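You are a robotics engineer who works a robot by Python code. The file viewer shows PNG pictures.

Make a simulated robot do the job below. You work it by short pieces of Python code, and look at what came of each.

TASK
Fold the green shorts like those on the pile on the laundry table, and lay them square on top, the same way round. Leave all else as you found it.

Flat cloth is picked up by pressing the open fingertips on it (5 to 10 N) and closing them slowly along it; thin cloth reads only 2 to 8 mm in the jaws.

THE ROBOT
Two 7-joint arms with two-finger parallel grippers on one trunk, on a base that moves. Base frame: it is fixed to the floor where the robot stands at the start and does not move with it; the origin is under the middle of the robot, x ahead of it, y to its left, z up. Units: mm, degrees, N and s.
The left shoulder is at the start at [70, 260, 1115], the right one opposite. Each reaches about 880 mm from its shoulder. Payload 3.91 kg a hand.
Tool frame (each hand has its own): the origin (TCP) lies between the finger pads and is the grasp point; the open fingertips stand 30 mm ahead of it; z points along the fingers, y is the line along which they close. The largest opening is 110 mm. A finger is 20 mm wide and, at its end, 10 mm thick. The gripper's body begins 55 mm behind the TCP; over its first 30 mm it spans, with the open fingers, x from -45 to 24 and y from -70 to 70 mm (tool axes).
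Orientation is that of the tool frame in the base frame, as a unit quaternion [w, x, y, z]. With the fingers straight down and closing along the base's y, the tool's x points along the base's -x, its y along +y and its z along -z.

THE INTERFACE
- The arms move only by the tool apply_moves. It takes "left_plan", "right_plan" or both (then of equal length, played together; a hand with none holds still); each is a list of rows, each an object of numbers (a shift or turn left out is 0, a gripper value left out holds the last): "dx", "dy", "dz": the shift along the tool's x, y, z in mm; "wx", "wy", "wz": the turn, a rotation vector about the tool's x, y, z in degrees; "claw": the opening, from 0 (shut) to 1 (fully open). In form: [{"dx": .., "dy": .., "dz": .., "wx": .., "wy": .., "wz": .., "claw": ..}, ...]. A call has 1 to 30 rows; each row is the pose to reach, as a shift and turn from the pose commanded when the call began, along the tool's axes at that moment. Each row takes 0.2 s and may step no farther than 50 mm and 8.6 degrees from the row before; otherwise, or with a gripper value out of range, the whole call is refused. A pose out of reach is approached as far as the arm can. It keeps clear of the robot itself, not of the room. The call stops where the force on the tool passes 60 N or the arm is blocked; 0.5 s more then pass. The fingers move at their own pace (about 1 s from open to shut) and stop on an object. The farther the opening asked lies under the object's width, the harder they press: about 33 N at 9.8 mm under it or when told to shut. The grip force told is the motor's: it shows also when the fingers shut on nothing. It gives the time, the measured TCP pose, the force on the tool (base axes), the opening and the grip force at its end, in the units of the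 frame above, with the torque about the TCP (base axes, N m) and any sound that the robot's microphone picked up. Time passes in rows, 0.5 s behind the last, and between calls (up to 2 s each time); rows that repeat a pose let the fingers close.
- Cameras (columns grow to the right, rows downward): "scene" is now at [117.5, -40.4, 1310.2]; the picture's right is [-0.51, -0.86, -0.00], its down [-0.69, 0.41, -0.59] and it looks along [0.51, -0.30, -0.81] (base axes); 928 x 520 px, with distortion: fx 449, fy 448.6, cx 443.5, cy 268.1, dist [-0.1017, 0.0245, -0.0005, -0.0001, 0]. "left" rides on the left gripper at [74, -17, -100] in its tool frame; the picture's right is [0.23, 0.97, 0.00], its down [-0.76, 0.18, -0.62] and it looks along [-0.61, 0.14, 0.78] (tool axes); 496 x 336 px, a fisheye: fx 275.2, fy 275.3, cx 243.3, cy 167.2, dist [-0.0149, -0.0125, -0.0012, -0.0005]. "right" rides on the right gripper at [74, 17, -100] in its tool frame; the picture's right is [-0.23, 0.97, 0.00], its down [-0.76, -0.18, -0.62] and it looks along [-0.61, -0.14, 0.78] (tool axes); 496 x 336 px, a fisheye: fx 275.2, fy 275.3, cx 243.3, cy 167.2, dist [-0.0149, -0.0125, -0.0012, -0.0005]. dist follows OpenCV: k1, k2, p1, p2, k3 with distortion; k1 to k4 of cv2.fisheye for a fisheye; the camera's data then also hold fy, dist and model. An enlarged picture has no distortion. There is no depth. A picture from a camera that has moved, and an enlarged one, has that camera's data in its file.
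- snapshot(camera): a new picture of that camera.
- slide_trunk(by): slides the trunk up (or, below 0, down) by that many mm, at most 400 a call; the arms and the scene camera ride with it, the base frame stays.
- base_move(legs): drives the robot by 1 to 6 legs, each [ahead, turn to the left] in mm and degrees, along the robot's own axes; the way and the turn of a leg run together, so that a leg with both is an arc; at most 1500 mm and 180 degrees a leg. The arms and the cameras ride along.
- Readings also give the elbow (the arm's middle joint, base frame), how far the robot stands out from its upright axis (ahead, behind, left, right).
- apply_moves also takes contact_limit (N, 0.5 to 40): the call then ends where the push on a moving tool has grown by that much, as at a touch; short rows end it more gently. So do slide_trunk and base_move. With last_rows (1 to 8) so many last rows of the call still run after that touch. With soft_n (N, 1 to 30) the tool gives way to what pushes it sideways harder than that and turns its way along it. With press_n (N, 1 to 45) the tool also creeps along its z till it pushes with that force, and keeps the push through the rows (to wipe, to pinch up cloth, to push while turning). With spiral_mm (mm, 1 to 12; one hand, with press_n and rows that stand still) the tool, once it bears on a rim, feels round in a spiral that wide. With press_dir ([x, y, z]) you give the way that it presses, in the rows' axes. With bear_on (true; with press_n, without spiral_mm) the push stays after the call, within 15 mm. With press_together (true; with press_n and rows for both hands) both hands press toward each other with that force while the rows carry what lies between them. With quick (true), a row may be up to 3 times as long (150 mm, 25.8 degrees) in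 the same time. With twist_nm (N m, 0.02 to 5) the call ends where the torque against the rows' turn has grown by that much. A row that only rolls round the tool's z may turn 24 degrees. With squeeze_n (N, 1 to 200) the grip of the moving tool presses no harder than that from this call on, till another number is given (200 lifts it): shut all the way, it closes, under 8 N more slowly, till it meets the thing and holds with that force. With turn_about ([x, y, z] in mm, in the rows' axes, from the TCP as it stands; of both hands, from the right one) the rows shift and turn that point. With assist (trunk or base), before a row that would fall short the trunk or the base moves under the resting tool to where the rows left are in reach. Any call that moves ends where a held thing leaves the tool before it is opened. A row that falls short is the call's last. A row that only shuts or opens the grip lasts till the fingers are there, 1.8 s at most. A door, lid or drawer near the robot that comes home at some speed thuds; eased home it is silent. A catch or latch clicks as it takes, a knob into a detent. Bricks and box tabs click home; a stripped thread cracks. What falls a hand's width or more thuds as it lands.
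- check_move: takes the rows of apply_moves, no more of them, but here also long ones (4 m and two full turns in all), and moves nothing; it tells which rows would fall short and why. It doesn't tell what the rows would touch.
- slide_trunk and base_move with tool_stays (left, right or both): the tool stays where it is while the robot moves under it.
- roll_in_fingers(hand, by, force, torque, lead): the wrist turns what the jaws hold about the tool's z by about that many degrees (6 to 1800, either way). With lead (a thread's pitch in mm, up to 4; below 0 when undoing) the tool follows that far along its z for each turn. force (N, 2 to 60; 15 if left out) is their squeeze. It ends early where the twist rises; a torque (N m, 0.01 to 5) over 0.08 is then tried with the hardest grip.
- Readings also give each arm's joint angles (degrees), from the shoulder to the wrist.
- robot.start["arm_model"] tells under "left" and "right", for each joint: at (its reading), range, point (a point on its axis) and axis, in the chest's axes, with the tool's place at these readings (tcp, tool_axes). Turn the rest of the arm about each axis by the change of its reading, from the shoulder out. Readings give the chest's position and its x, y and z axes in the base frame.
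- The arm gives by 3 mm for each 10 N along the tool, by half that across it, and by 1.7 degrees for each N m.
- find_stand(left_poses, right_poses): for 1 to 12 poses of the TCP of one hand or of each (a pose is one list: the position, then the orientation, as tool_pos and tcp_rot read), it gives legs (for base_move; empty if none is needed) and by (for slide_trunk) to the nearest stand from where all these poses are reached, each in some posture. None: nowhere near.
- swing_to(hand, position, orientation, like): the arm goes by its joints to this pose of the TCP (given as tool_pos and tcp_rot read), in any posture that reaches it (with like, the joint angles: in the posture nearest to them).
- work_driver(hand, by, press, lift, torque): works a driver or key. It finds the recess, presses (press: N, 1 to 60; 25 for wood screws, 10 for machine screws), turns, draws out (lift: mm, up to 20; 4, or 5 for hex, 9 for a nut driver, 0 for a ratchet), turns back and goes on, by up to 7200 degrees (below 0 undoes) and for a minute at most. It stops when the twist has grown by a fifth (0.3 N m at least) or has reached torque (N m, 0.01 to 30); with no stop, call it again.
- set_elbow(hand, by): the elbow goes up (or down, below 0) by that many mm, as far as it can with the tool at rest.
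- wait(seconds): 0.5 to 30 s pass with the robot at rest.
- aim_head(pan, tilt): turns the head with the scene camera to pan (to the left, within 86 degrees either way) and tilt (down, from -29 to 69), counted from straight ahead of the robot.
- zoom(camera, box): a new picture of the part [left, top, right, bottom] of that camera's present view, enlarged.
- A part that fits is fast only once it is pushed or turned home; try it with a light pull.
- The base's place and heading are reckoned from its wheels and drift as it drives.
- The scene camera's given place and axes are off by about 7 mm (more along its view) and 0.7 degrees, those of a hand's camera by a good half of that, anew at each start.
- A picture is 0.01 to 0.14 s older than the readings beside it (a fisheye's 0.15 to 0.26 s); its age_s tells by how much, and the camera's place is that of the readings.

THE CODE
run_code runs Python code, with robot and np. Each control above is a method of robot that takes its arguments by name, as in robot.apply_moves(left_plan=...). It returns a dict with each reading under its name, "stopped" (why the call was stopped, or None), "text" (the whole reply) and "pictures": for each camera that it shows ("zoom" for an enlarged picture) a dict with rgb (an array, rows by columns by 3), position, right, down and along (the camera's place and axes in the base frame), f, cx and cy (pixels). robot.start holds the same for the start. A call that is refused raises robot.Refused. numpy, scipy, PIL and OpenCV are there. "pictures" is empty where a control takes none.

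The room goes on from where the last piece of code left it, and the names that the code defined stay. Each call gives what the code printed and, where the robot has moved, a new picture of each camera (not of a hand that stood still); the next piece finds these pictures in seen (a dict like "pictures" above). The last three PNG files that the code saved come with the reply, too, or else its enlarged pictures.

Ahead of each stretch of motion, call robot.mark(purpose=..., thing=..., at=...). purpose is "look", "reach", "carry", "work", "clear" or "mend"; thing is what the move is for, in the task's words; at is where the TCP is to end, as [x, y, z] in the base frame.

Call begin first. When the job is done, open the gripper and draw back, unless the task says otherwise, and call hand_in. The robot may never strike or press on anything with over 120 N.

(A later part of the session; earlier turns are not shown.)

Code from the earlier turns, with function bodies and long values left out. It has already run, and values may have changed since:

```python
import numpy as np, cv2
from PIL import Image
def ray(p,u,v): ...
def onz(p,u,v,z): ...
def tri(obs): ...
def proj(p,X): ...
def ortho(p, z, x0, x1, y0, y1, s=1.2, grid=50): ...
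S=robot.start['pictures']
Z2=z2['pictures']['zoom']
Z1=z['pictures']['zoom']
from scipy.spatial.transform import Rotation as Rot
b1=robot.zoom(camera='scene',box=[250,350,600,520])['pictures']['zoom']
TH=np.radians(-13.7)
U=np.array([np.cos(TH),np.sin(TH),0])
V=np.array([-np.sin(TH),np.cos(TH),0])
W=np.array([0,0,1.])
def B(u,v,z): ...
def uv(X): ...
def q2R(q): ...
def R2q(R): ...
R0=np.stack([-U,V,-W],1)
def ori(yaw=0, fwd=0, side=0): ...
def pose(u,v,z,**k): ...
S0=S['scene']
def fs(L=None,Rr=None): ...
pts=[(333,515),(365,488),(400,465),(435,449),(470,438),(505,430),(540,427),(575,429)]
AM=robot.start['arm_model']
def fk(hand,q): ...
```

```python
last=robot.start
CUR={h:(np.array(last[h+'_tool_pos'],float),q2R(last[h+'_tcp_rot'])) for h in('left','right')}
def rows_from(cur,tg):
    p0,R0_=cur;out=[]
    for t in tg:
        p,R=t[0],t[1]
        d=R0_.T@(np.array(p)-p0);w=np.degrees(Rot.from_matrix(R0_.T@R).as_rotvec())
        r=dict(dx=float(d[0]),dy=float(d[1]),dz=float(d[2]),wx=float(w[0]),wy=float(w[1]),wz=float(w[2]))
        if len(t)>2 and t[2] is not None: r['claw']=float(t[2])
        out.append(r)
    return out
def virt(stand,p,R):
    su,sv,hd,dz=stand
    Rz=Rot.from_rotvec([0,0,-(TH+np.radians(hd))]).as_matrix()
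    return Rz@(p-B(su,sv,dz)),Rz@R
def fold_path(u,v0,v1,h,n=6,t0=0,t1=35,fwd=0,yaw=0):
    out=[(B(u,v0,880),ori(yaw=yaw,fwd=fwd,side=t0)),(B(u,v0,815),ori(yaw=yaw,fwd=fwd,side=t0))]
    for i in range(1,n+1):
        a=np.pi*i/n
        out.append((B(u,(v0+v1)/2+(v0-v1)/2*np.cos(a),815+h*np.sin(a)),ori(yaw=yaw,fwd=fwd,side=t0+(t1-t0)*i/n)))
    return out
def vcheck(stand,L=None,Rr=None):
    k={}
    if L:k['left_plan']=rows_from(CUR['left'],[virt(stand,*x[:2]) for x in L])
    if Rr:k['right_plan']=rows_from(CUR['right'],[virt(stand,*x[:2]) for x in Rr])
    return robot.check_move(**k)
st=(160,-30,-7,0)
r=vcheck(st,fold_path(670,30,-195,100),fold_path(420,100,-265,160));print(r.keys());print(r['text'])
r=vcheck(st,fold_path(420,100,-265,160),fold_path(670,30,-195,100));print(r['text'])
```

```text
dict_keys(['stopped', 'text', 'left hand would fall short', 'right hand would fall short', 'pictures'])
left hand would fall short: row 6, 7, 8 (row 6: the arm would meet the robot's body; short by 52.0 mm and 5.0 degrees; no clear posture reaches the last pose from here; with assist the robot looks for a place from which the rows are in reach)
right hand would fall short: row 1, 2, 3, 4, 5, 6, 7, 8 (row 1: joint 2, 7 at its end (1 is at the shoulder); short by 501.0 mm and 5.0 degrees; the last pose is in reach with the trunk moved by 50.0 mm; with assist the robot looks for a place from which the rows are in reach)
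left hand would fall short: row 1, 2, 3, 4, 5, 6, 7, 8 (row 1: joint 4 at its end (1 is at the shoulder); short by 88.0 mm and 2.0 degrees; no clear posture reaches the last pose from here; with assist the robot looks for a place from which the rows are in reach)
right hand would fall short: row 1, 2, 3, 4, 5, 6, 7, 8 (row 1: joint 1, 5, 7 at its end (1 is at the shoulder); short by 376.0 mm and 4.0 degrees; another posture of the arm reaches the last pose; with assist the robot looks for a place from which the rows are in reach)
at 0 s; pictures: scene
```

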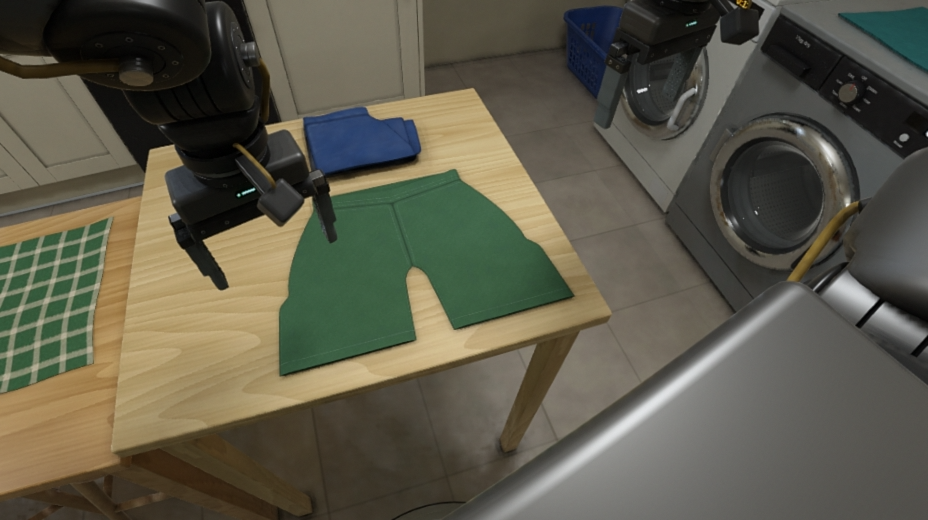

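```python
LO=np.array([r[0] for r in AM['left']['range']]);HI=np.array([r[1] for r in AM['left']['range']])
ZP={h:fk(h,[0]*7) for h in('left','right')}
def rotm(a,th):
    K=np.array([[0,-a[2],a[1]],[a[2],0,-a[0]],[-a[1],a[0],0]])
    return np.eye(3)+np.sin(th)[:,None,None]*K+(1-np.cos(th))[:,None,None]*(K@K)
def fkb(h,Q):
    t0,Rt,P,A=ZP[h];n=len(Q);R=np.tile(np.eye(3),(n,1,1));t=np.zeros((n,3));pts=[];axs=[]
    for i in range(7):
        pts.append(R@P[i]+t);axs.append(R@A[i])
        Ri=rotm(A[i],np.radians(Q[:,i]))
        t=np.einsum('nij,nj->ni',R,P[i]-Ri@P[i])+t;R=R@Ri
    return R@t0+t,R@Rt,np.stack(pts,1),np.stack(axs,1)
def ikb(h,p,Rg,Q,it=40,clip=True):
    Q=Q.copy()
    for k in range(it):
        t,R,P,A=fkb(h,Q)
        e=np.c_[(p-t)/300,Rot.from_matrix(Rg@R.transpose(0,2,1)).as_rotvec()]
        J=np.concatenate([np.cross(A,t[:,None]-P)/300,A],2).transpose(0,2,1)
        dq=np.einsum('nji,nj->ni',J,np.linalg.solve(J@J.transpose(0,2,1)+1e-3*np.eye(6),e[...,None])[...,0])
        dq*=np.minimum(1,0.5/np.maximum(np.abs(dq).max(1),1e-9))[:,None]
        Q=Q+np.degrees(dq)
        if clip:Q=np.clip(Q,LO,HI)
    return Q,np.linalg.norm(e,axis=1)<3e-3
rng=np.random.default_rng(0)
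def sols(h,p,Rg,n=120):
    Q,ok=ikb(h,p,Rg,rng.uniform(LO,HI,(n,7)));return Q[ok]
def margin(Q): return np.minimum(Q-LO,HI-Q).min(1)
def chestpose(stand,p,R):
    p,R=virt(stand,p,R);return p-np.array([0,0,1115.]),R
def best(h,stand,p,R):
    Q=sols(h,*chestpose(stand,p,R))
    if not len(Q):return None
    m=margin(Q);i=m.argmax();return round(m[i]),Q[i].round().astype(int).tolist(),fkb(h,Q[i:i+1])[2][0,3].round().astype(int).tolist()
for st in [(160,-30,-7,0),(160,-30,-7,100),(150,20,-7,100),(120,-30,0,100)]:
    print(st)
    for h,u_,v_,sd in [('right',420,100,0),('right',420,-265,30),('left',670,30,0),('left',670,-195,0),('left',670,-195,30),('left',420,100,0),('left',420,-265,0),('right',670,30,0),('right',670,-195,30)]:
        print('  ',h,u_,v_,sd,best(h,st,B(u_,v_,815),ori(side=sd)),best(h,st,B(u_,v_,815),ori(side=sd,yaw=180)))
```

```text
(160, -30, -7, 0)
   right 420 100 0 None None
   right 420 -265 30 None None
   left 670 30 0 (0, [117, 1, -147, 106, -30, 14, -165], [418, 251, 152]) (21, [103, 14, -119, 103, -63, 7, 5], [437, 325, 70])
   left 670 -195 0 (0, [92, -20, -105, 54, -78, 11, 172], [416, 104, 6]) (3, [92, -20, -104, 54, -79, 10, -9], [416, 104, 4])
   left 670 -195 30 None None
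   left 420 100 0 None None
   left 420 -265 0 None None
   right 670 30 0 (2, [90, -21, -100, 57, -82, 6, 162], [412, -95, -2]) (2, [91, -21, -100, 57, -81, 6, -18], [412, -95, -2])
   right 670 -195 30 (23, [84, 31, -94, 96, -58, 10, 149], [409, -427, -36]) (38, [92, 30, -109, 98, -46, 14, -26], [413, -422, 4])
(160, -30, -7, 100)
   right 420 100 0 None None
   right 420 -265 30 (10, [79, 53, -127, 134, -30, -20, 143], [312, -546, -63]) (10, [85, 50, -135, 134, -23, -20, -37], [327, -535, -46])
   left 670 30 0 (0, [79, 16, -101, 91, -77, -11, 172], [434, 338, -75]) (25, [91, 12, -121, 95, -59, -2, -1], [445, 315, -12])
   left 670 -195 0 (0, [75, -23, -95, 36, -80, -9, 155], [396, 86, -87]) (0, [76, -23, -96, 36, -79, -8, -24], [396, 86, -86])
   left 670 -195 30 None None
   left 420 100 0 (0, [94, -7, -147, 143, -43, -39, -133], [445, 199, 1]) (1, [93, -6, -146, 143, -45, -39, 48], [445, 205, -3])
   left 420 -265 0 None None
   right 670 30 0 None None
   right 670 -195 30 (30, [72, 28, -94, 87, -54, 5, 138], [401, -412, -107]) (39, [78, 28, -105, 88, -45, 9, -37], [410, -409, -79])
(150, 20, -7, 100)
   right 420 100 0 None None
   right 420 -265 30 (14, [30, 60, -53, 130, -69, -11, 135], [190, -577, -171]) (14, [33, 61, -57, 130, -67, -11, -45], [194, -580, -162])
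   left 670 30 0 (3, [77, 9, -97, 81, -80, -11, 169], [438, 288, -87]) (13, [97, 0, -134, 88, -46, 8, 6], [448, 239, 22])
   left 670 -195 0 None None
   left 670 -195 30 None None
   left 420 100 0 (7, [90, -5, -132, 137, -58, -30, -130], [445, 207, -21]) (7, [93, -8, -137, 137, -51, -30, 50], [443, 189, -2])
   left 420 -265 0 None None
   right 670 30 0 (7, [79, -15, -102, 55, -77, -4, 153], [419, -132, -77]) (8, [80, -15, -105, 56, -74, -1, -24], [420, -131, -69])
   right 670 -195 30 (35, [77, 32, -102, 84, -49, 12, 136], [397, -434, -81]) (39, [80, 31, -107, 85, -45, 14, -42], [401, -432, -69])
(120, -30, 0, 100)
   right 420 100 0 None None
   right 420 -265 30 (11, [80, 60, -127, 133, -28, -17, 143], [276, -574, -55]) (11, [84, 58, -132, 133, -25, -17, -37], [286, -569, -45])
   left 670 30 0 (12, [84, 3, -109, 72, -70, 0, 160], [446, 254, -53]) (23, [89, 1, -119, 75, -61, 6, -15], [448, 243, -25])
   left 670 -195 0 None None
   left 670 -195 30 None None
   left 420 100 0 (11, [92, 4, -132, 133, -55, -25, -150], [449, 264, -7]) (11, [87, 8, -124, 133, -65, -25, 30], [447, 288, -38])
   left 420 -265 0 None None
   right 670 30 0 (6, [78, -17, -101, 43, -77, -2, 150], [415, -123, -78]) (6, [78, -17, -100, 42, -77, -3, -30], [415, -123, -80])
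   right 670 -195 30 (33, [74, 35, -96, 85, -51, 8, 139], [384, -450, -95]) (39, [78, 34, -104, 86, -45, 10, -38], [391, -448, -76])
at 0 s; pictures: none, as the robot has not moved
```

```python
import re,time
Rd=np.stack([[-1,0,0],[0,1,0],[0,0,-1.]],1)
def orb(yaw=0,fwd=0,side=0):
    return Rot.from_rotvec([np.radians(side),0,0]).as_matrix()@Rot.from_rotvec([0,-np.radians(fwd),0]).as_matrix()@Rot.from_rotvec([0,0,np.radians(yaw)]).as_matrix()@Rd
def short_rows(r,h):
    s=r.get(h+' hand would fall short')
    if not s or not isinstance(s,str) or not s.startswith('row'): return [],s
    return [int(x) for x in re.findall(r'\d+',s.split('(')[0])],s
def probe(x,z,R):
    ys=list(range(150,-331,-30))
    tg=[(np.array([456,100,965.]),Rd),(np.array([x,200,z]),R)]+[(np.array([x,y,z],float),R) for y in ys]
    r=robot.check_move(left_plan=rows_from(CUR['left'],tg))
    bad,s=short_rows(r,'left')
    ok=[y for i,y in enumerate(ys) if i+3 not in bad]
    return (max(ok),min(ok)) if ok else None
t=time.time()
for z_ in (815,715,615):
  for f,sd in ((0,0),(20,0),(0,-25),(0,25)):
    print(z_,f,sd,[(x,probe(x,z_,orb(yaw=0,fwd=f,side=sd))) for x in (300,370,440,520,600,680)])
print(time.time()-t)
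```

```text
815 0 0 [(300, (120, -120)), (370, (150, -150)), (440, (150, -120)), (520, (90, -90)), (600, None), (680, None)]
815 20 0 [(300, None), (370, (150, -90)), (440, (150, -120)), (520, (150, -120)), (600, (60, -90)), (680, None)]
815 0 -25 [(300, (60, -240)), (370, (60, -240)), (440, (60, -240)), (520, (30, -210)), (600, (0, -180)), (680, None)]
815 0 25 [(300, (150, 0)), (370, (150, 0)), (440, (150, 0)), (520, None), (600, None), (680, None)]
715 0 0 [(300, (150, -120)), (370, (150, -150)), (440, (150, -120)), (520, (60, -60)), (600, None), (680, None)]
715 20 0 [(300, (150, 0)), (370, (150, -90)), (440, (150, -120)), (520, (120, -90)), (600, (0, -60)), (680, None)]
715 0 -25 [(300, (30, -240)), (370, (0, -240)), (440, (0, -210)), (520, (-30, -180)), (600, (-90, -150)), (680, None)]
715 0 25 [(300, (150, 30)), (370, (150, 0)), (440, (150, 30)), (520, None), (600, None), (680, None)]
615 0 0 [(300, (150, -90)), (370, (150, -120)), (440, (60, -60)), (520, None), (600, None), (680, None)]
615 20 0 [(300, (150, -30)), (370, (150, -90)), (440, (150, -90)), (520, (60, -60)), (600, None), (680, None)]
615 0 -25 [(300, (-30, -210)), (370, (-60, -210)), (440, (-90, -180)), (520, None), (600, None), (680, None)]
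615 0 25 [(300, (150, 30)), (370, (150, 0)), (440, (150, 60)), (520, None), (600, None), (680, None)]
37.71663975715637
at 0 s; pictures: scene
```

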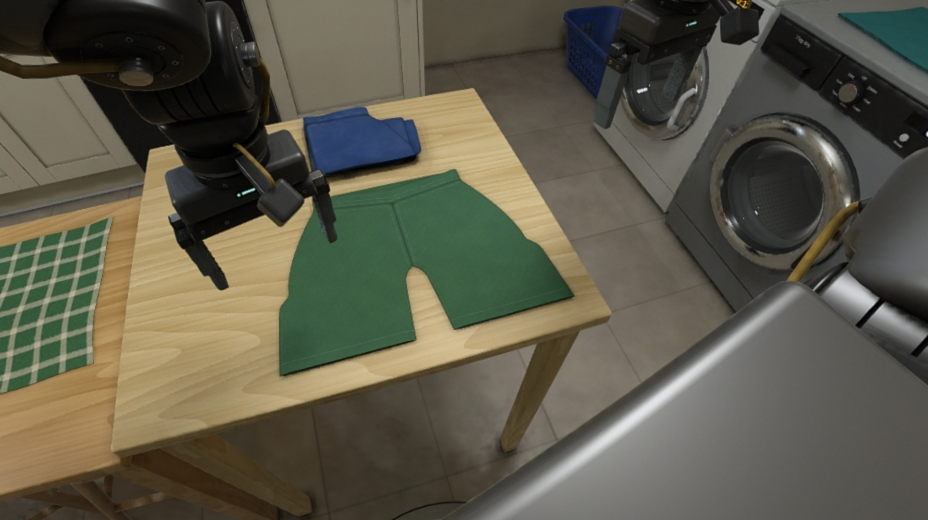

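```python
def probe(x,z,R):
    ys=list(range(270,-331,-30))
    tg=[(np.array([456,50,930.]),orb(yaw=90)),(np.array([456,150,900.]),orb(yaw=180)),(np.array([x,270,z]),R)]+[(np.array([x,y,z],float),R) for y in ys]
    r=robot.check_move(left_plan=rows_from(CUR['left'],tg))
    bad,s=short_rows(r,'left')
    ok=[y for i,y in enumerate(ys) if i+4 not in bad]
    return (max(ok),min(ok)) if ok else None
for z_ in (915,815,715):
  for f,sd in ((0,0),(20,0),(0,-25),(0,25)):
    print(z_,f,sd,[(x,probe(x,z_,orb(yaw=180,fwd=f,side=sd))) for x in (300,370,440,520,600,680)])
```

```text
915 0 0 [(300, (60, -120)), (370, (270, -120)), (440, (270, -120)), (520, (270, -120)), (600, (270, -60)), (680, (270, 60))]
915 20 0 [(300, None), (370, (90, -120)), (440, (270, -120)), (520, (270, -150)), (600, (270, -120)), (680, (270, -60))]
915 0 -25 [(300, (-60, -240)), (370, (270, -240)), (440, (270, -240)), (520, (270, -240)), (600, (270, -180)), (680, (270, -120))]
915 0 25 [(300, (150, 0)), (370, (270, 0)), (440, (270, 0)), (520, (270, 30)), (600, (270, 60)), (680, (270, 270))]
815 0 0 [(300, (120, -120)), (370, (270, -150)), (440, (270, -150)), (520, (270, -120)), (600, (270, -60)), (680, (270, 60))]
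815 20 0 [(300, None), (370, (120, -90)), (440, (270, -120)), (520, (270, -150)), (600, (270, -120)), (680, (270, -60))]
815 0 -25 [(300, (0, -240)), (370, (270, -240)), (440, (270, -240)), (520, (270, -210)), (600, (270, -180)), (680, (270, -90))]
815 0 25 [(300, (210, 30)), (370, (270, 0)), (440, (270, 0)), (520, (270, 30)), (600, (270, 90)), (680, (270, 240))]
715 0 0 [(300, (270, -120)), (370, (270, -150)), (440, (270, -120)), (520, (270, -90)), (600, (270, -30)), (680, (270, 120))]
715 20 0 [(300, (150, 0)), (370, (270, -90)), (440, (270, -150)), (520, (270, -150)), (600, (270, -120)), (680, (270, -30))]
715 0 -25 [(300, (270, -240)), (370, (270, -240)), (440, (270, -240)), (520, (270, -210)), (600, (270, -150)), (680, (270, -30))]
715 0 25 [(300, (270, 30)), (370, (270, 0)), (440, (270, 0)), (520, (270, 30)), (600, (270, 90)), (680, None)]
at 0 s; pictures: scene
```

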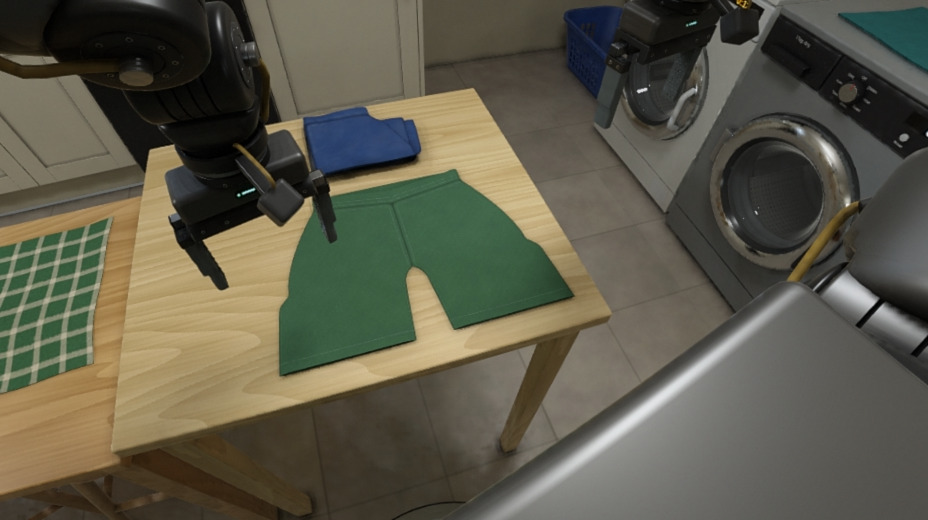

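```python
c1=robot.zoom(camera='right',box=[335,160,455,230])['pictures']['zoom']
c2=robot.zoom(camera='left',box=[15,150,155,230])['pictures']['zoom']
c3=robot.zoom(camera='scene',box=[380,130,435,175])['pictures']['zoom']
```

```text
at 0 s; pictures: 209_zoom.png, 210_zoom.png, 211_zoom.png
```

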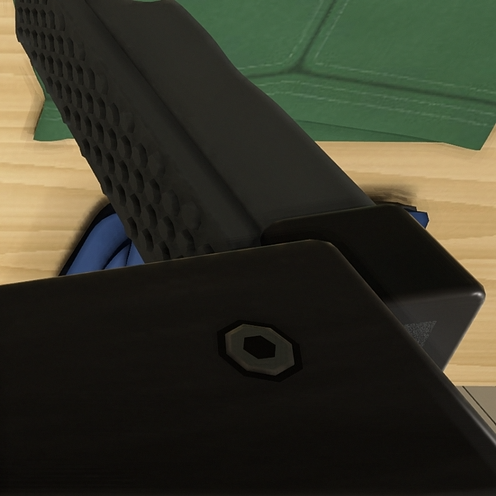

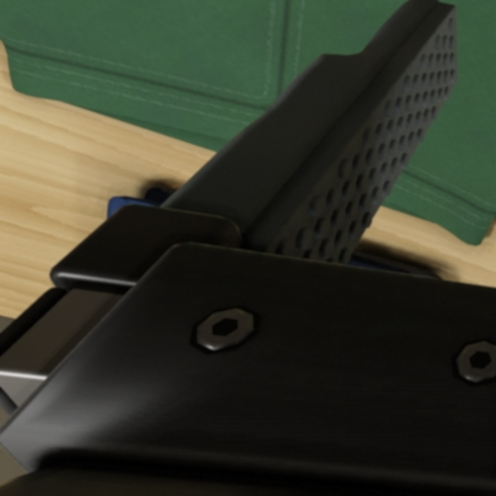

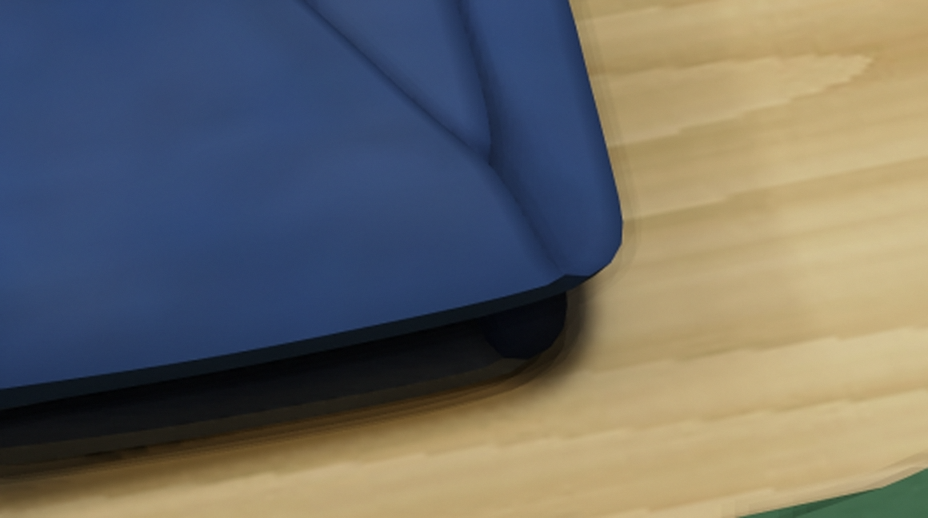

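```python
X,e=tri([(c3,612,262),(c2,110,200),(c1,103,218)]);print('corner',uv(X).round(),e)
X,e=tri([(c3,489,160),(c1,131,240)]);print('crease',uv(X).round(),e)
X,e=tri([(Z1,262,424),(c1,428,213)]);print('nearleft?',uv(X).round(),e)
for zt in (800,810,820):
    print(zt,[uv(onz(Z1,a,b,zt))[:2].round().tolist() for a,b in [(185,157),(470,113),(642,163),(688,173),(726,320),(700,333),(300,417),(243,393)]])
print('pile base',[uv(onz(Z1,a,b,785))[:2].round().tolist() for a,b in [(305,438),(690,365),(222,400)]])
Mi=np.diag([1,-1,1.])
def mirror(p,R): return Mi@p,Mi@R@np.diag([1,-1,1.])
def vc(h,seq):
    # seq of (stand,p,R); dry run on the left arm (mirrored for the right one)
    tg=[virt(*s) for s in seq]
    if h=='right': tg=[mirror(*x) for x in tg]
    tg=[(np.array([456,50,930.]),orb(yaw=90)),(np.array([456,100,900.]),orb(yaw=180))]+tg
    r=robot.check_move(left_plan=rows_from(CUR['left'],tg));bad,s=short_rows(r,'left')
    return [b-3 for b in bad],(s or '')[:150]
def arc(u,v0,v1,h,a,t1,z0=815,fwd=0):
    return B(u,(v0+v1)/2+(v0-v1)/2*np.cos(np.radians(a)),z0+h*np.sin(np.radians(a))),ori(yaw=180,side=t1*a/180,fwd=fwd)
for dz in (0,80):
  for A,Bs,t1 in [((85,10,0,dz),(165,-8,-26,dz),25),((85,10,0,dz),(160,-4,-20,dz),15)]:
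    for h,a in [('left',(672,35,-197,95)),('right',(418,105,-268,160))]:
        seq=[(A,B(a[0],a[1],900),ori(yaw=180))]+[(A,)+arc(*a,x,t1) for x in (0,20,40,60)]+[(Bs,)+arc(*a,x,t1) for x in (60,90,120,150,180)]
        print(dz,Bs,t1,h,vc(h,seq))
```

```text
corner [ 740. -159.  800.] [2.8, 2.4, 0.6]
crease [ 751. -143.  809.] [1.6, 1.6]
nearleft? [725.  21. 808.] [1.5, 1.5]
800 [[906.0, 30.0], [902.0, -91.0], [846.0, -152.0], [834.0, -169.0], [738.0, -159.0], [734.0, -148.0], [731.0, 7.0], [751.0, 26.0]]
810 [[891.0, 29.0], [887.0, -89.0], [832.0, -150.0], [820.0, -166.0], [726.0, -156.0], [722.0, -145.0], [719.0, 7.0], [739.0, 25.0]]
820 [[876.0, 28.0], [872.0, -88.0], [818.0, -147.0], [806.0, -163.0], [714.0, -153.0], [710.0, -142.0], [708.0, 6.0], [726.0, 24.0]]
pile base [[737.0, 7.0], [734.0, -143.0], [768.0, 35.0]]
0 (165, -8, -26, 0) 25 left ([5, 6, 7, 8, 9], 'row 8, 9, 10, 11, 12 (row 8: joint 3, 7 at its end (1 is at the shoulder); short by 124.0 mm and 152.0 degrees; another posture of the arm reaches the')
0 (165, -8, -26, 0) 25 right ([0, 1, 2, 3, 4, 5], "row 3, 4, 5, 6, 7, 8 (row 3: the arm would meet the robot's body; short by 97.0 mm and 151.0 degrees; another posture of the arm reaches the last pose")
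0 (160, -4, -20, 0) 15 left ([5, 6, 7, 8, 9], 'row 8, 9, 10, 11, 12 (row 8: joint 3, 7 at its end (1 is at the shoulder); short by 99.0 mm and 156.0 degrees; another posture of the arm reaches the ')
0 (160, -4, -20, 0) 15 right ([0, 1, 2, 3, 4, 5], "row 3, 4, 5, 6, 7, 8 (row 3: the arm would meet the robot's body; short by 97.0 mm and 151.0 degrees; another posture of the arm reaches the last pose")
80 (165, -8, -26, 80) 25 left ([5, 6, 7, 8, 9], 'row 8, 9, 10, 11, 12 (row 8: joint 3, 7 at its end (1 is at the shoulder); short by 126.0 mm and 154.0 degrees; another posture of the arm reaches the')
80 (165, -8, -26, 80) 25 right ([0, 1, 2, 3, 4, 5], "row 3, 4, 5, 6, 7, 8 (row 3: the arm would meet the robot's body; short by 104.0 mm and 152.0 degrees; another posture of the arm reaches the last pos")
80 (160, -4, -20, 80) 15 left ([5, 6, 7, 8, 9], 'row 8, 9, 10, 11, 12 (row 8: joint 3, 7 at its end (1 is at the shoulder); short by 100.0 mm and 159.0 degrees; another posture of the arm reaches the')
80 (160, -4, -20, 80) 15 right ([0, 1, 2, 3, 4, 5], "row 3, 4, 5, 6, 7, 8 (row 3: the arm would meet the robot's body; short by 104.0 mm and 152.0 degrees; another posture of the arm reaches the last pos")
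at 0 s; pictures: scene
```

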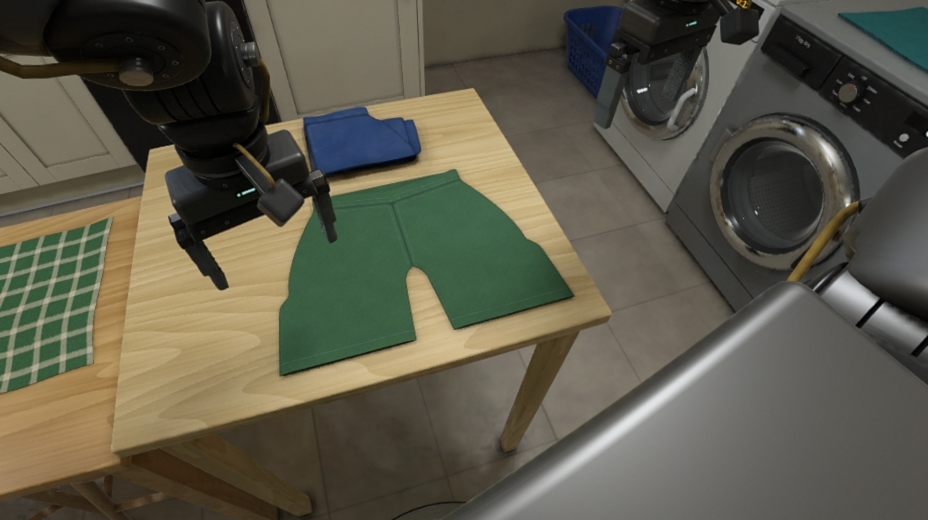

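```python
def rows_from(cur,tg):
    p0,R0_=cur;out=[];pw=np.zeros(3)
    for t in tg:
        p,R=t[0],t[1]
        d=R0_.T@(np.array(p)-p0);w=np.degrees(Rot.from_matrix(R0_.T@R).as_rotvec())
        n=np.linalg.norm(w)
        if n>1:
            w2=w*(n-360)/n
            if np.linalg.norm(w2-pw)<np.linalg.norm(w-pw): w=w2
        pw=w
        r=dict(dx=float(d[0]),dy=float(d[1]),dz=float(d[2]),wx=float(w[0]),wy=float(w[1]),wz=float(w[2]))
        if len(t)>2 and t[2] is not None: r['claw']=float(t[2])
        out.append(r)
    return out
for dz in (0,80):
  for A,Bs,t1 in [((85,10,0,dz),(165,-8,-26,dz),25),((85,10,0,dz),(160,-4,-20,dz),15)]:
    for h,a in [('left',(672,35,-197,95)),('right',(418,105,-268,160))]:
        seq=[(A,B(a[0],a[1],900),ori(yaw=180))]+[(A,)+arc(*a,x,t1) for x in (0,20,40,60)]+[(Bs,)+arc(*a,x,t1) for x in (60,90,120,150,180)]
        print(dz,Bs,t1,h,vc(h,seq))
```

```text
0 (165, -8, -26, 0) 25 left ([], '')
0 (165, -8, -26, 0) 25 right ([], '')
0 (160, -4, -20, 0) 15 left ([], '')
0 (160, -4, -20, 0) 15 right ([], '')
80 (165, -8, -26, 80) 25 left ([], '')
80 (165, -8, -26, 80) 25 right ([5], 'row 8 (row 8: joint 2 at its end (1 is at the shoulder); short by 8.0 mm and 1.0 degrees; another posture of the arm reaches the last pose; with assis')
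80 (160, -4, -20, 80) 15 left ([], '')
80 (160, -4, -20, 80) 15 right ([], '')
at 0 s; pictures: scene
```

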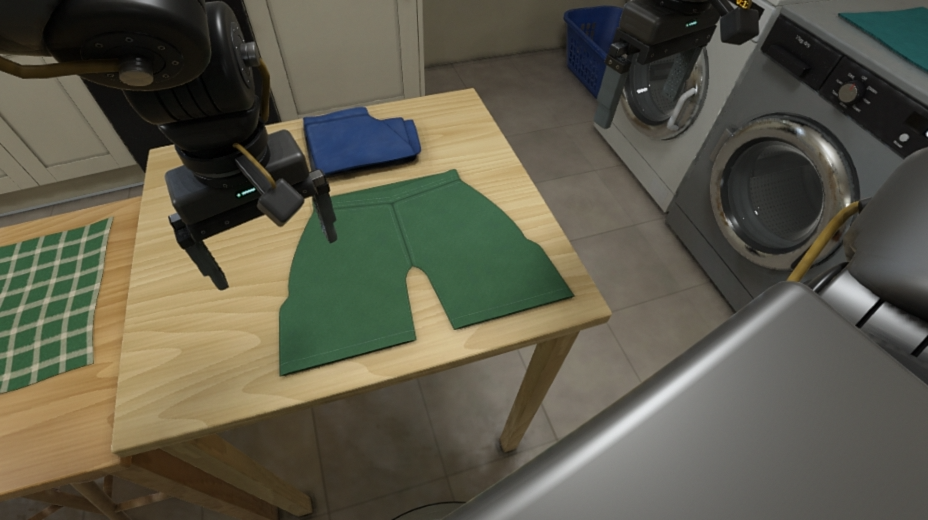

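```python
print('washer',onz(S0,668,222,0).round(),onz(S0,735,310,0).round())
for n,(a,b) in dict(hemL=(148,487),hemLin=(442,406),hemRin=(521,384),hemR=(777,315),notchL=(149,342),notchL2=(169,312),notchR=(703,204),waistR=(526,45),bandR=(534,68),bandL=(221,133),seam=(391,120),crotch=(436,253)).items():
    print(n,uv(onz(Z2,a,b,787))[:2].round(1))
for n,(a,b) in dict(hemL=(931,91),notchL=(772,303),waistL=(443,590),bandL=(463,553),crotch=(283,154),waistR=(48,414)).items():
    print('leftcam',n,uv(onz(S['left'],(a+.5)/3-.5,(b+.5)/3-.5,787))[:2].round(1))
for n,(a,b) in dict(waistL=(1368,501),bandL=(1380,466),crotch=(1324,205),waistR=(1038,491),seam=(1258,428)).items():
    print('rightcam',n,uv(onz(S['right'],(a+.5)/3-.5,(b+.5)/3-.5,787))[:2].round(1))
def show(r,hs=('left','right')):
    global last
    last=r
    print('stopped:',r.get('stopped'),'t',r.get('time'),'base',r.get('robot x, y, heading'),'chest z',r.get('chest position',[0,0,0])[2])
    for h in hs:
        if h+'_tool_pos' in r:
            print(h,'uv',uv(np.array(r[h+'_tool_pos'])).round(1),'w',r[h+'_width'],'grip',r[h+'_gripper_force'],'F',r[h+'_contact_force'],'q',r[h+'_joint angles'])
def sync(r,hs=('left','right')):
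    for h in hs:
        if h+'_tool_pos' in r: CUR[h]=(np.array(r[h+'_tool_pos'],float),q2R(r[h+'_tcp_rot']))
robot.mark(purpose='reach',thing='green shorts',at=[float(x) for x in B(541,-25,965)])
r=robot.base_move(legs=[[86,-13.7]]);show(r);sync(r)
r=robot.aim_head(pan=-12,tilt=58);show(r);sync(r)
```

```text
washer [  681. -1431.     0.] [  261. -1324.     0.]
hemL [391.8 120.2]
hemLin [392.1 -57.1]
hemRin [ 392.3 -108.2]
hemR [ 391.5 -284.6]
notchL [491.8 111.4]
notchL2 [511.4  96.9]
notchR [ 492.4 -277.5]
waistR [ 690.5 -208.8]
bandR [ 662.4 -206.4]
bandL [664.3  43.6]
seam [639.6 -83.1]
crotch [506.4 -83.5]
leftcam hemL [394.9 120.9]
leftcam notchL [492.3 111.7]
leftcam waistL [697.5  38. ]
leftcam bandL [667.7  41.3]
leftcam crotch [510.6 -83. ]
leftcam waistR [ 692.5 -207.6]
rightcam waistL [693.7  47.7]
rightcam bandL [664.9  42.7]
rightcam crotch [507.5 -83.4]
rightcam waistR [ 689.8 -211.2]
rightcam seam [642.8 -80.1]
stopped: None t 1.9 base [84.0, -10.7, -14.0] chest z 1114.9
left uv [540.9 -27.  965.9] w 110.1 grip 0.0 F [0.0, 0.4, -0.4] q [126.8, -7.5, -117.4, 98.1, -52.5, 31.8, -162.6]
right uv [ 487.7 -479.  1023.1] w 109.9 grip 0.0 F [-0.1, -0.5, 0.4] q [-16.1, 131.8, 11.1, 115.1, -62.6, 31.6, 133.3]
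stopped: None t 3.1 base [84.0, -10.7, -14.0] chest z 1114.4
left uv [541.3 -27.4 965.6] w 110.1 grip 0.2 F [0.5, -0.9, -0.2] q [126.8, -7.6, -117.4, 98.1, -52.5, 31.8, -162.6]
right uv [ 488.1 -479.4 1022.8] w 109.9 grip 0.1 F [0.0, -0.2, 0.3] q [-16.1, 131.8, 11.1, 115.1, -62.6, 31.6, 133.3]
at 3 s; pictures: scene, right, left
```

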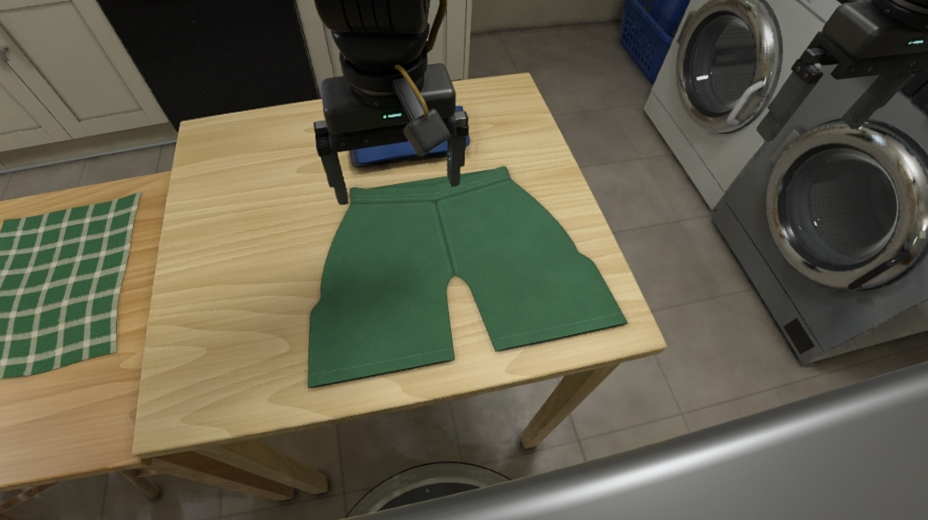

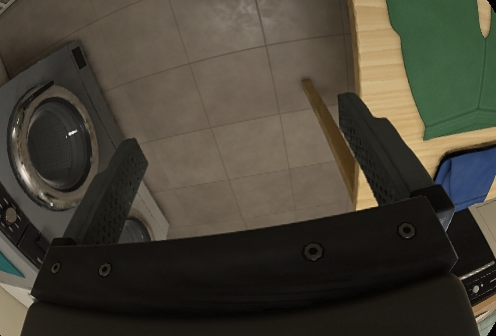

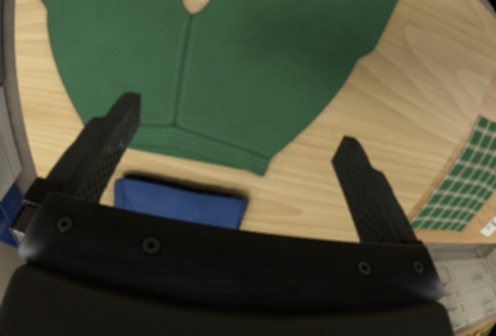

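```python
d1=robot.zoom(camera='right',box=[410,120,496,220])['pictures']['zoom']
d2=robot.zoom(camera='left',box=[105,140,275,240])['pictures']['zoom']
d3=robot.zoom(camera='scene',box=[285,140,650,400])['pictures']['zoom']
def ortho(p,z,u0,u1,v0,v1,s=1.2,grid=50):
    xs=np.arange(u1,u0,-1/s);ys=np.arange(v1,v0,-1/s)
    Y,X=np.meshgrid(ys,xs)
    P=X.reshape(-1,1)*U+Y.reshape(-1,1)*V+z*W
    q=proj(p,P).reshape(X.shape+(2,)).astype(np.float32)
    im=cv2.remap(np.ascontiguousarray(p['rgb']),q[...,0],q[...,1],cv2.INTER_CUBIC)
    if grid:
        ov=im.copy()
        for x in range(int(np.ceil(u0/grid))*grid,int(u1),grid):
            r=int(round((u1-x)*s));cv2.line(ov,(0,r),(im.shape[1],r),(255,255,255),1)
            for I in (im,ov):cv2.putText(I,str(x),(2,r-2),0,0.4,(255,0,0),1)
        for y in range(int(np.ceil(v0/grid))*grid,int(v1),grid):
            c=int(round((v1-y)*s));cv2.line(ov,(c,0),(c,im.shape[0]),(255,255,255),1)
            for I in (im,ov):cv2.putText(I,str(y),(c+2,12),0,0.4,(255,0,0),1)
        im=cv2.addWeighted(im,0.75,ov,0.25,0)
    return im
Image.fromarray(ortho(d3,787,340,780,-340,160,s=2)).save('o1.png')
Image.fromarray(cv2.resize(d1['rgb'],None,fx=2,fy=2,interpolation=cv2.INTER_CUBIC)).save('o2.png')
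Image.fromarray(cv2.resize(d2['rgb'],None,fx=2,fy=2,interpolation=cv2.INTER_CUBIC)).save('o3.png')
SA=dict(seen)
```

```text
at 3 s; pictures: o1.png, o2.png, o3.png
```

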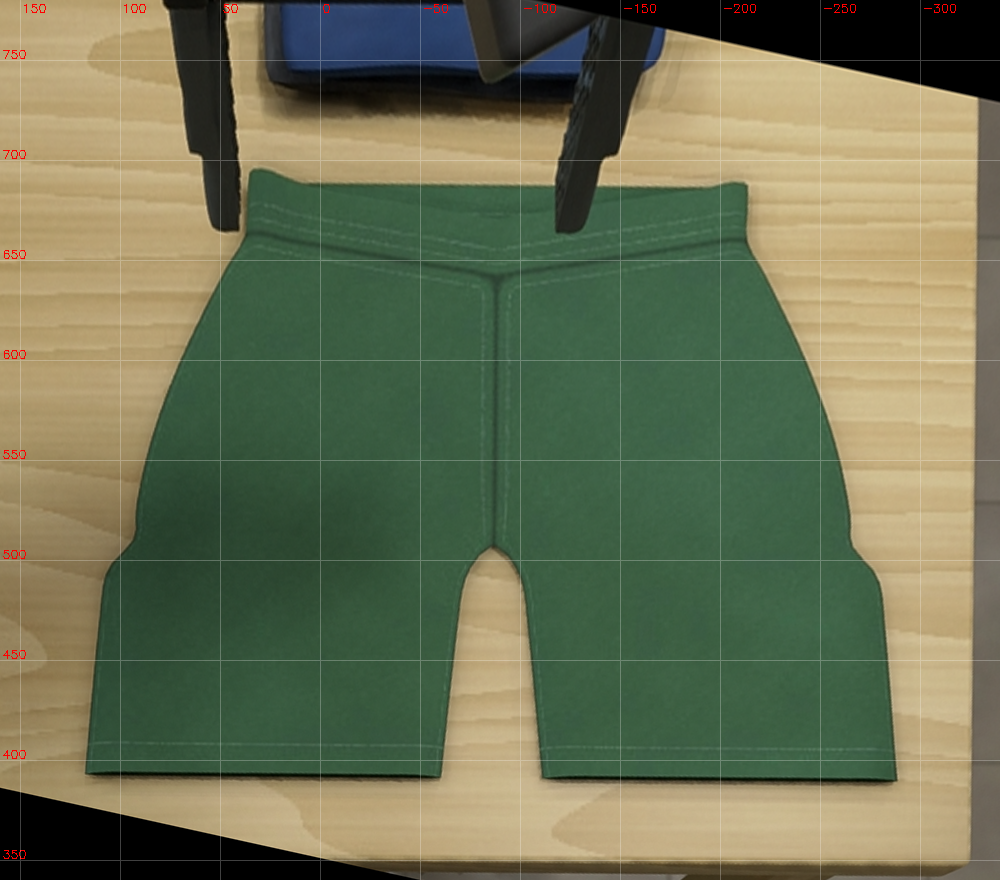

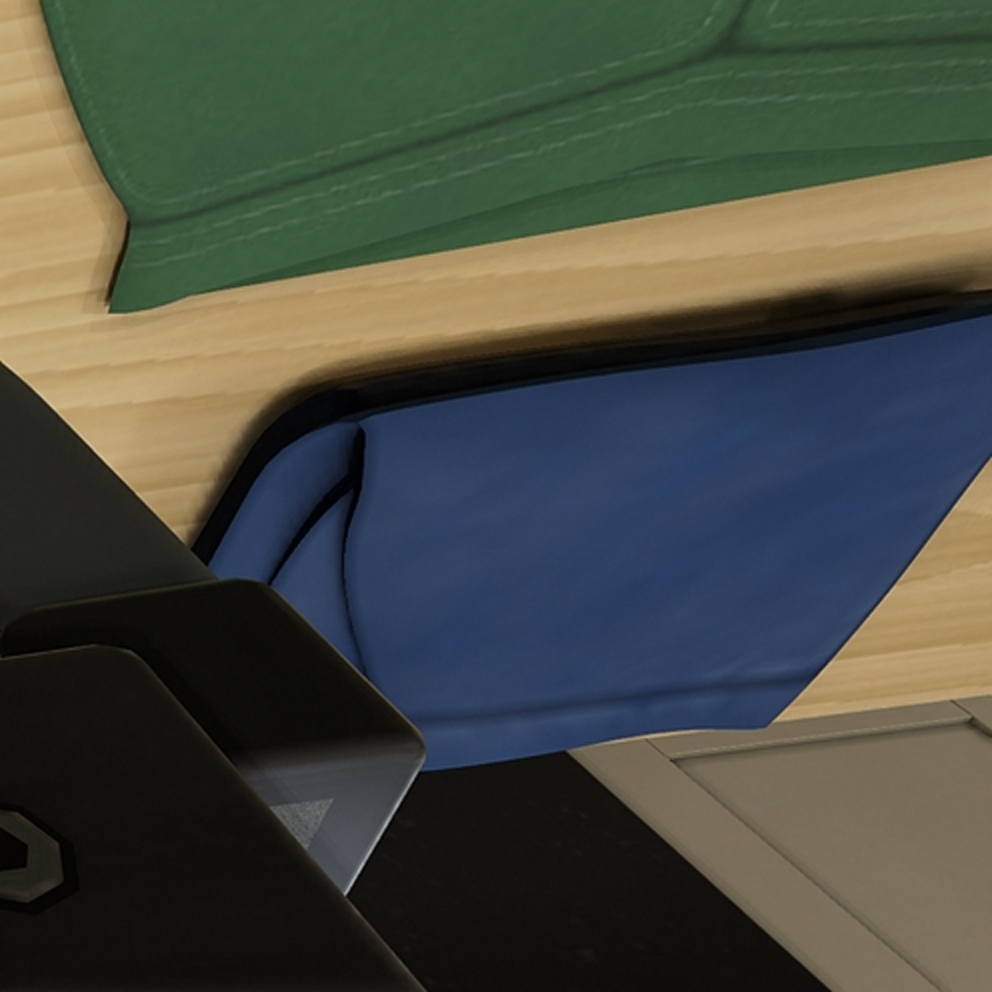

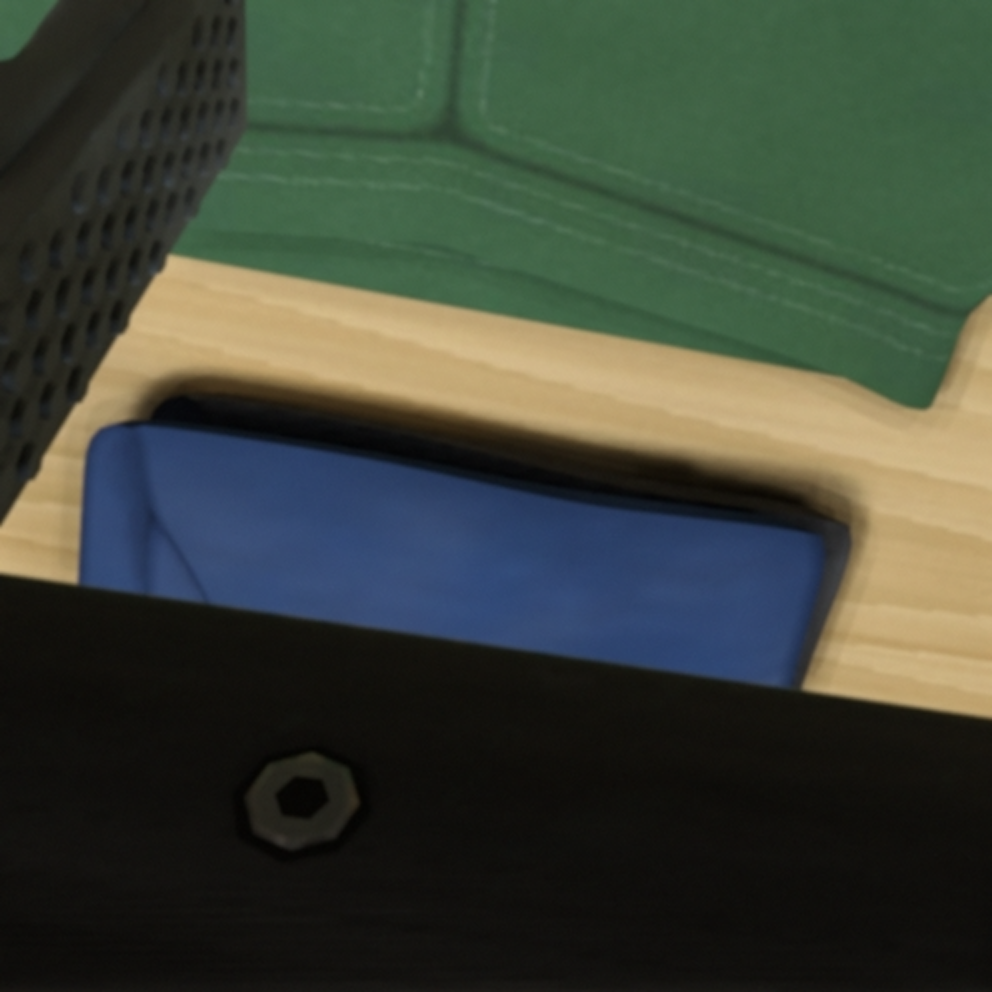

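```python
def interp(cur,way,step=40,ang=8.0,ease=True,nmin=1):
    # way: list of (p,R,claw); returns evenly spaced poses along the polyline
    pts=[(cur[0],cur[1],cur[2] if len(cur)>2 else None)]+list(way)
    cost=[max(np.linalg.norm(b[0]-a[0])/step,np.degrees(Rot.from_matrix(a[1].T@b[1]).magnitude())/ang,1e-6) for a,b in zip(pts,pts[1:])]
    C=np.r_[0,np.cumsum(cost)];n=max(int(np.ceil(C[-1])),nmin);out=[]
    for k in range(1,n+1):
        s=C[-1]*k/n;i=min(np.searchsorted(C,s-1e-9)-1,len(cost)-1);i=max(i,0);f=(s-C[i])/cost[i]
        a,b=pts[i],pts[i+1]
        R=a[1]@Rot.from_rotvec(f*Rot.from_matrix(a[1].T@b[1]).as_rotvec()).as_matrix()
        ca,cb=a[2],b[2]
        c=None if cb is None else (cb if ca is None else ca+(cb-ca)*f)
        out.append((a[0]+(b[0]-a[0])*f,R,c))
    return out
def go(L=None,Rr=None,check=True,**kw):
    k={}
    if L and Rr:
        n=max(len(L),len(Rr));L=L+[L[-1]]*(n-len(L));Rr=Rr+[Rr[-1]]*(n-len(Rr))
    if L:k['left_plan']=rows_from(CUR['left'],L)
    if Rr:k['right_plan']=rows_from(CUR['right'],Rr)
    if check:
        c=robot.check_move(**k)
        if any('fall short' in x and isinstance(c[x],str) and c[x].startswith('row') for x in c):
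            print('NOT RUN',c['text']);return None
    r=robot.apply_moves(**k,**kw);show(r)
    if r['stopped'] is None and 'press_n' not in kw and 'contact_limit' not in kw:
        if L:CUR['left']=L[-1][:2]
        if Rr:CUR['right']=Rr[-1][:2]
    else: sync(r,[h for h,x in(('left',L),('right',Rr)) if x])
    return r
G=38/110
robot.mark(purpose='reach',thing='green shorts',at=[float(x) for x in B(672,12,885)])
L=interp(CUR['left']+(1.0,),[(B(607,-8,935),ori(yaw=90),0.67),(B(672,12,885),ori(yaw=180),G)],ang=8.4)
r=go(L=L)
def stand_now(r=None):
    r=r or last;x,y,hd=r['robot x, y, heading'];c=uv(np.array([x,y,0]));return (c[0],c[1],hd+13.7,r['chest position'][2]-1115)
st=stand_now();print(st)
Q=sols('right',*chestpose(st,B(412,91,900),ori(yaw=180)),n=300);m=margin(Q);print(len(Q))
for i in np.argsort(-m)[:3]:print(m[i].round(1),Q[i].round())
qR=Q[m.argmax()];q0=np.array(last['right_joint angles'])
T=fkb('right',np.array([q0+(qR-q0)*s for s in np.linspace(0,1,9)]))
print((T[0]+[0,0,1115]).round().tolist());print((T[2][:,3]+[0,0,1115]).round().tolist())
```

```text
stopped: None t 7.9 base [84.0, -10.7, -14.0] chest z 1113.9
left uv [671.2  12.9 885.4] w 37.7 grip 0.1 F [-0.3, -0.3, 0.5] q [105.1, -6.3, -114.5, 65.5, -71.8, 24.4, -16.9]
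right uv [ 489.1 -479.7 1021.6] w 109.9 grip 0.2 F [-0.8, 0.3, 0.3] q [-16.0, 131.9, 11.2, 115.0, -62.6, 31.7, 133.2]
(np.float64(84.14429424270439), np.float64(9.498828685537157), -0.3000000000000007, -1.099999999999909)
38
8.1 [107. -15. -95. 110. -76.  12.  36.]
8.0 [108. -15. -96. 111. -74.  12.  36.]
8.0 [108. -15. -96. 111. -74.  13.  36.]
[[405.0, -486.0, 1024.0], [373.0, -519.0, 974.0], [376.0, -480.0, 905.0], [408.0, -380.0, 860.0], [438.0, -244.0, 859.0], [435.0, -106.0, 888.0], [397.0, 3.0, 917.0], [349.0, 67.0, 919.0], [327.0, 83.0, 901.0]]
[[170.0, -537.0, 1354.0], [102.0, -607.0, 1265.0], [92.0, -638.0, 1148.0], [144.0, -625.0, 1042.0], [239.0, -572.0, 981.0], [345.0, -485.0, 982.0], [424.0, -374.0, 1040.0], [449.0, -252.0, 1130.0], [413.0, -133.0, 1216.0]]
at 8 s; pictures: scene, left
```

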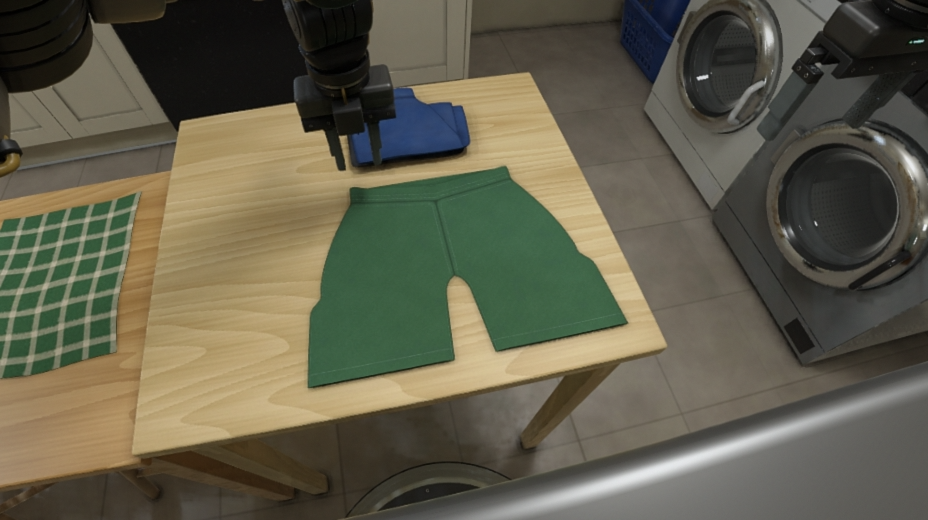

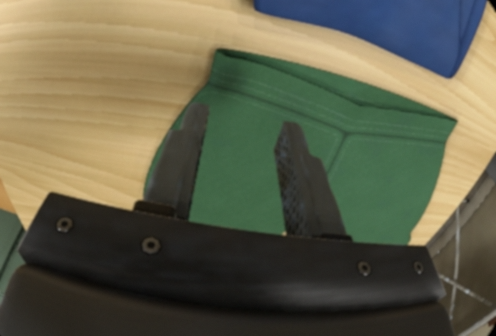

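```python
e1=robot.zoom(camera='scene',box=[335,70,485,180])['pictures']['zoom']
e2=robot.zoom(camera='left',box=[150,20,370,200])['pictures']['zoom']
SB=dict(seen)
pR=B(412,91,940)
Q=sols('right',*chestpose(st,pR,ori(yaw=180)),n=300);m=margin(Q);qR=Q[m.argmax()];print(m.max(),qR.round())
T=fkb('right',np.array([q0+(qR-q0)*s for s in np.linspace(0,1,9)]))
print((T[0]+[0,0,1115]).round().tolist(),np.degrees(np.arccos(-T[1][:,2,2])).round())
robot.mark(purpose='reach',thing='green shorts',at=[float(x) for x in pR])
r=robot.swing_to(hand='right',position=[float(x) for x in pR],orientation=R2q(ori(yaw=180)),like=[float(x) for x in qR]);show(r)
CUR['right']=(pR,ori(yaw=180))
Image.fromarray(ortho(e1,808,690,940,-220,80,s=3)).save('o1.png')
Image.fromarray(ortho(e2,787,600,740,-100,80,s=5,grid=10)).save('o2.png')
```

```text
9.211218710122312 [113. -14. -92. 111. -74.  18.  36.]
code19:8: RuntimeWarning: invalid value encountered in arccos
  print((T[0]+[0,0,1115]).round().tolist(),np.degrees(np.arccos(-T[1][:,2,2])).round())
[[405.0, -486.0, 1024.0], [375.0, -516.0, 980.0], [382.0, -476.0, 920.0], [418.0, -377.0, 884.0], [449.0, -243.0, 893.0], [446.0, -107.0, 930.0], [404.0, 2.0, 961.0], [352.0, 66.0, 963.0], [327.0, 83.0, 941.0]] [ 0. 16. 32. 46. 55. 55. 45. 26. nan]
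stopped: None t 13.1 base [84.0, -10.7, -14.0] chest z 1115.4
left uv [670.6  13.3 885.6] w 37.7 grip 0.1 F [-0.3, 0.3, -0.1] q [105.1, -6.3, -114.5, 65.6, -71.7, 24.3, -17.0]
right uv [412.1  91.3 940.5] w 109.9 grip 0.1 F [0.7, -0.6, 0.8] q [113.9, -13.7, -93.3, 111.2, -72.6, 18.2, 36.8]
at 13 s; pictures: scene, right, o1.png, o2.png
```

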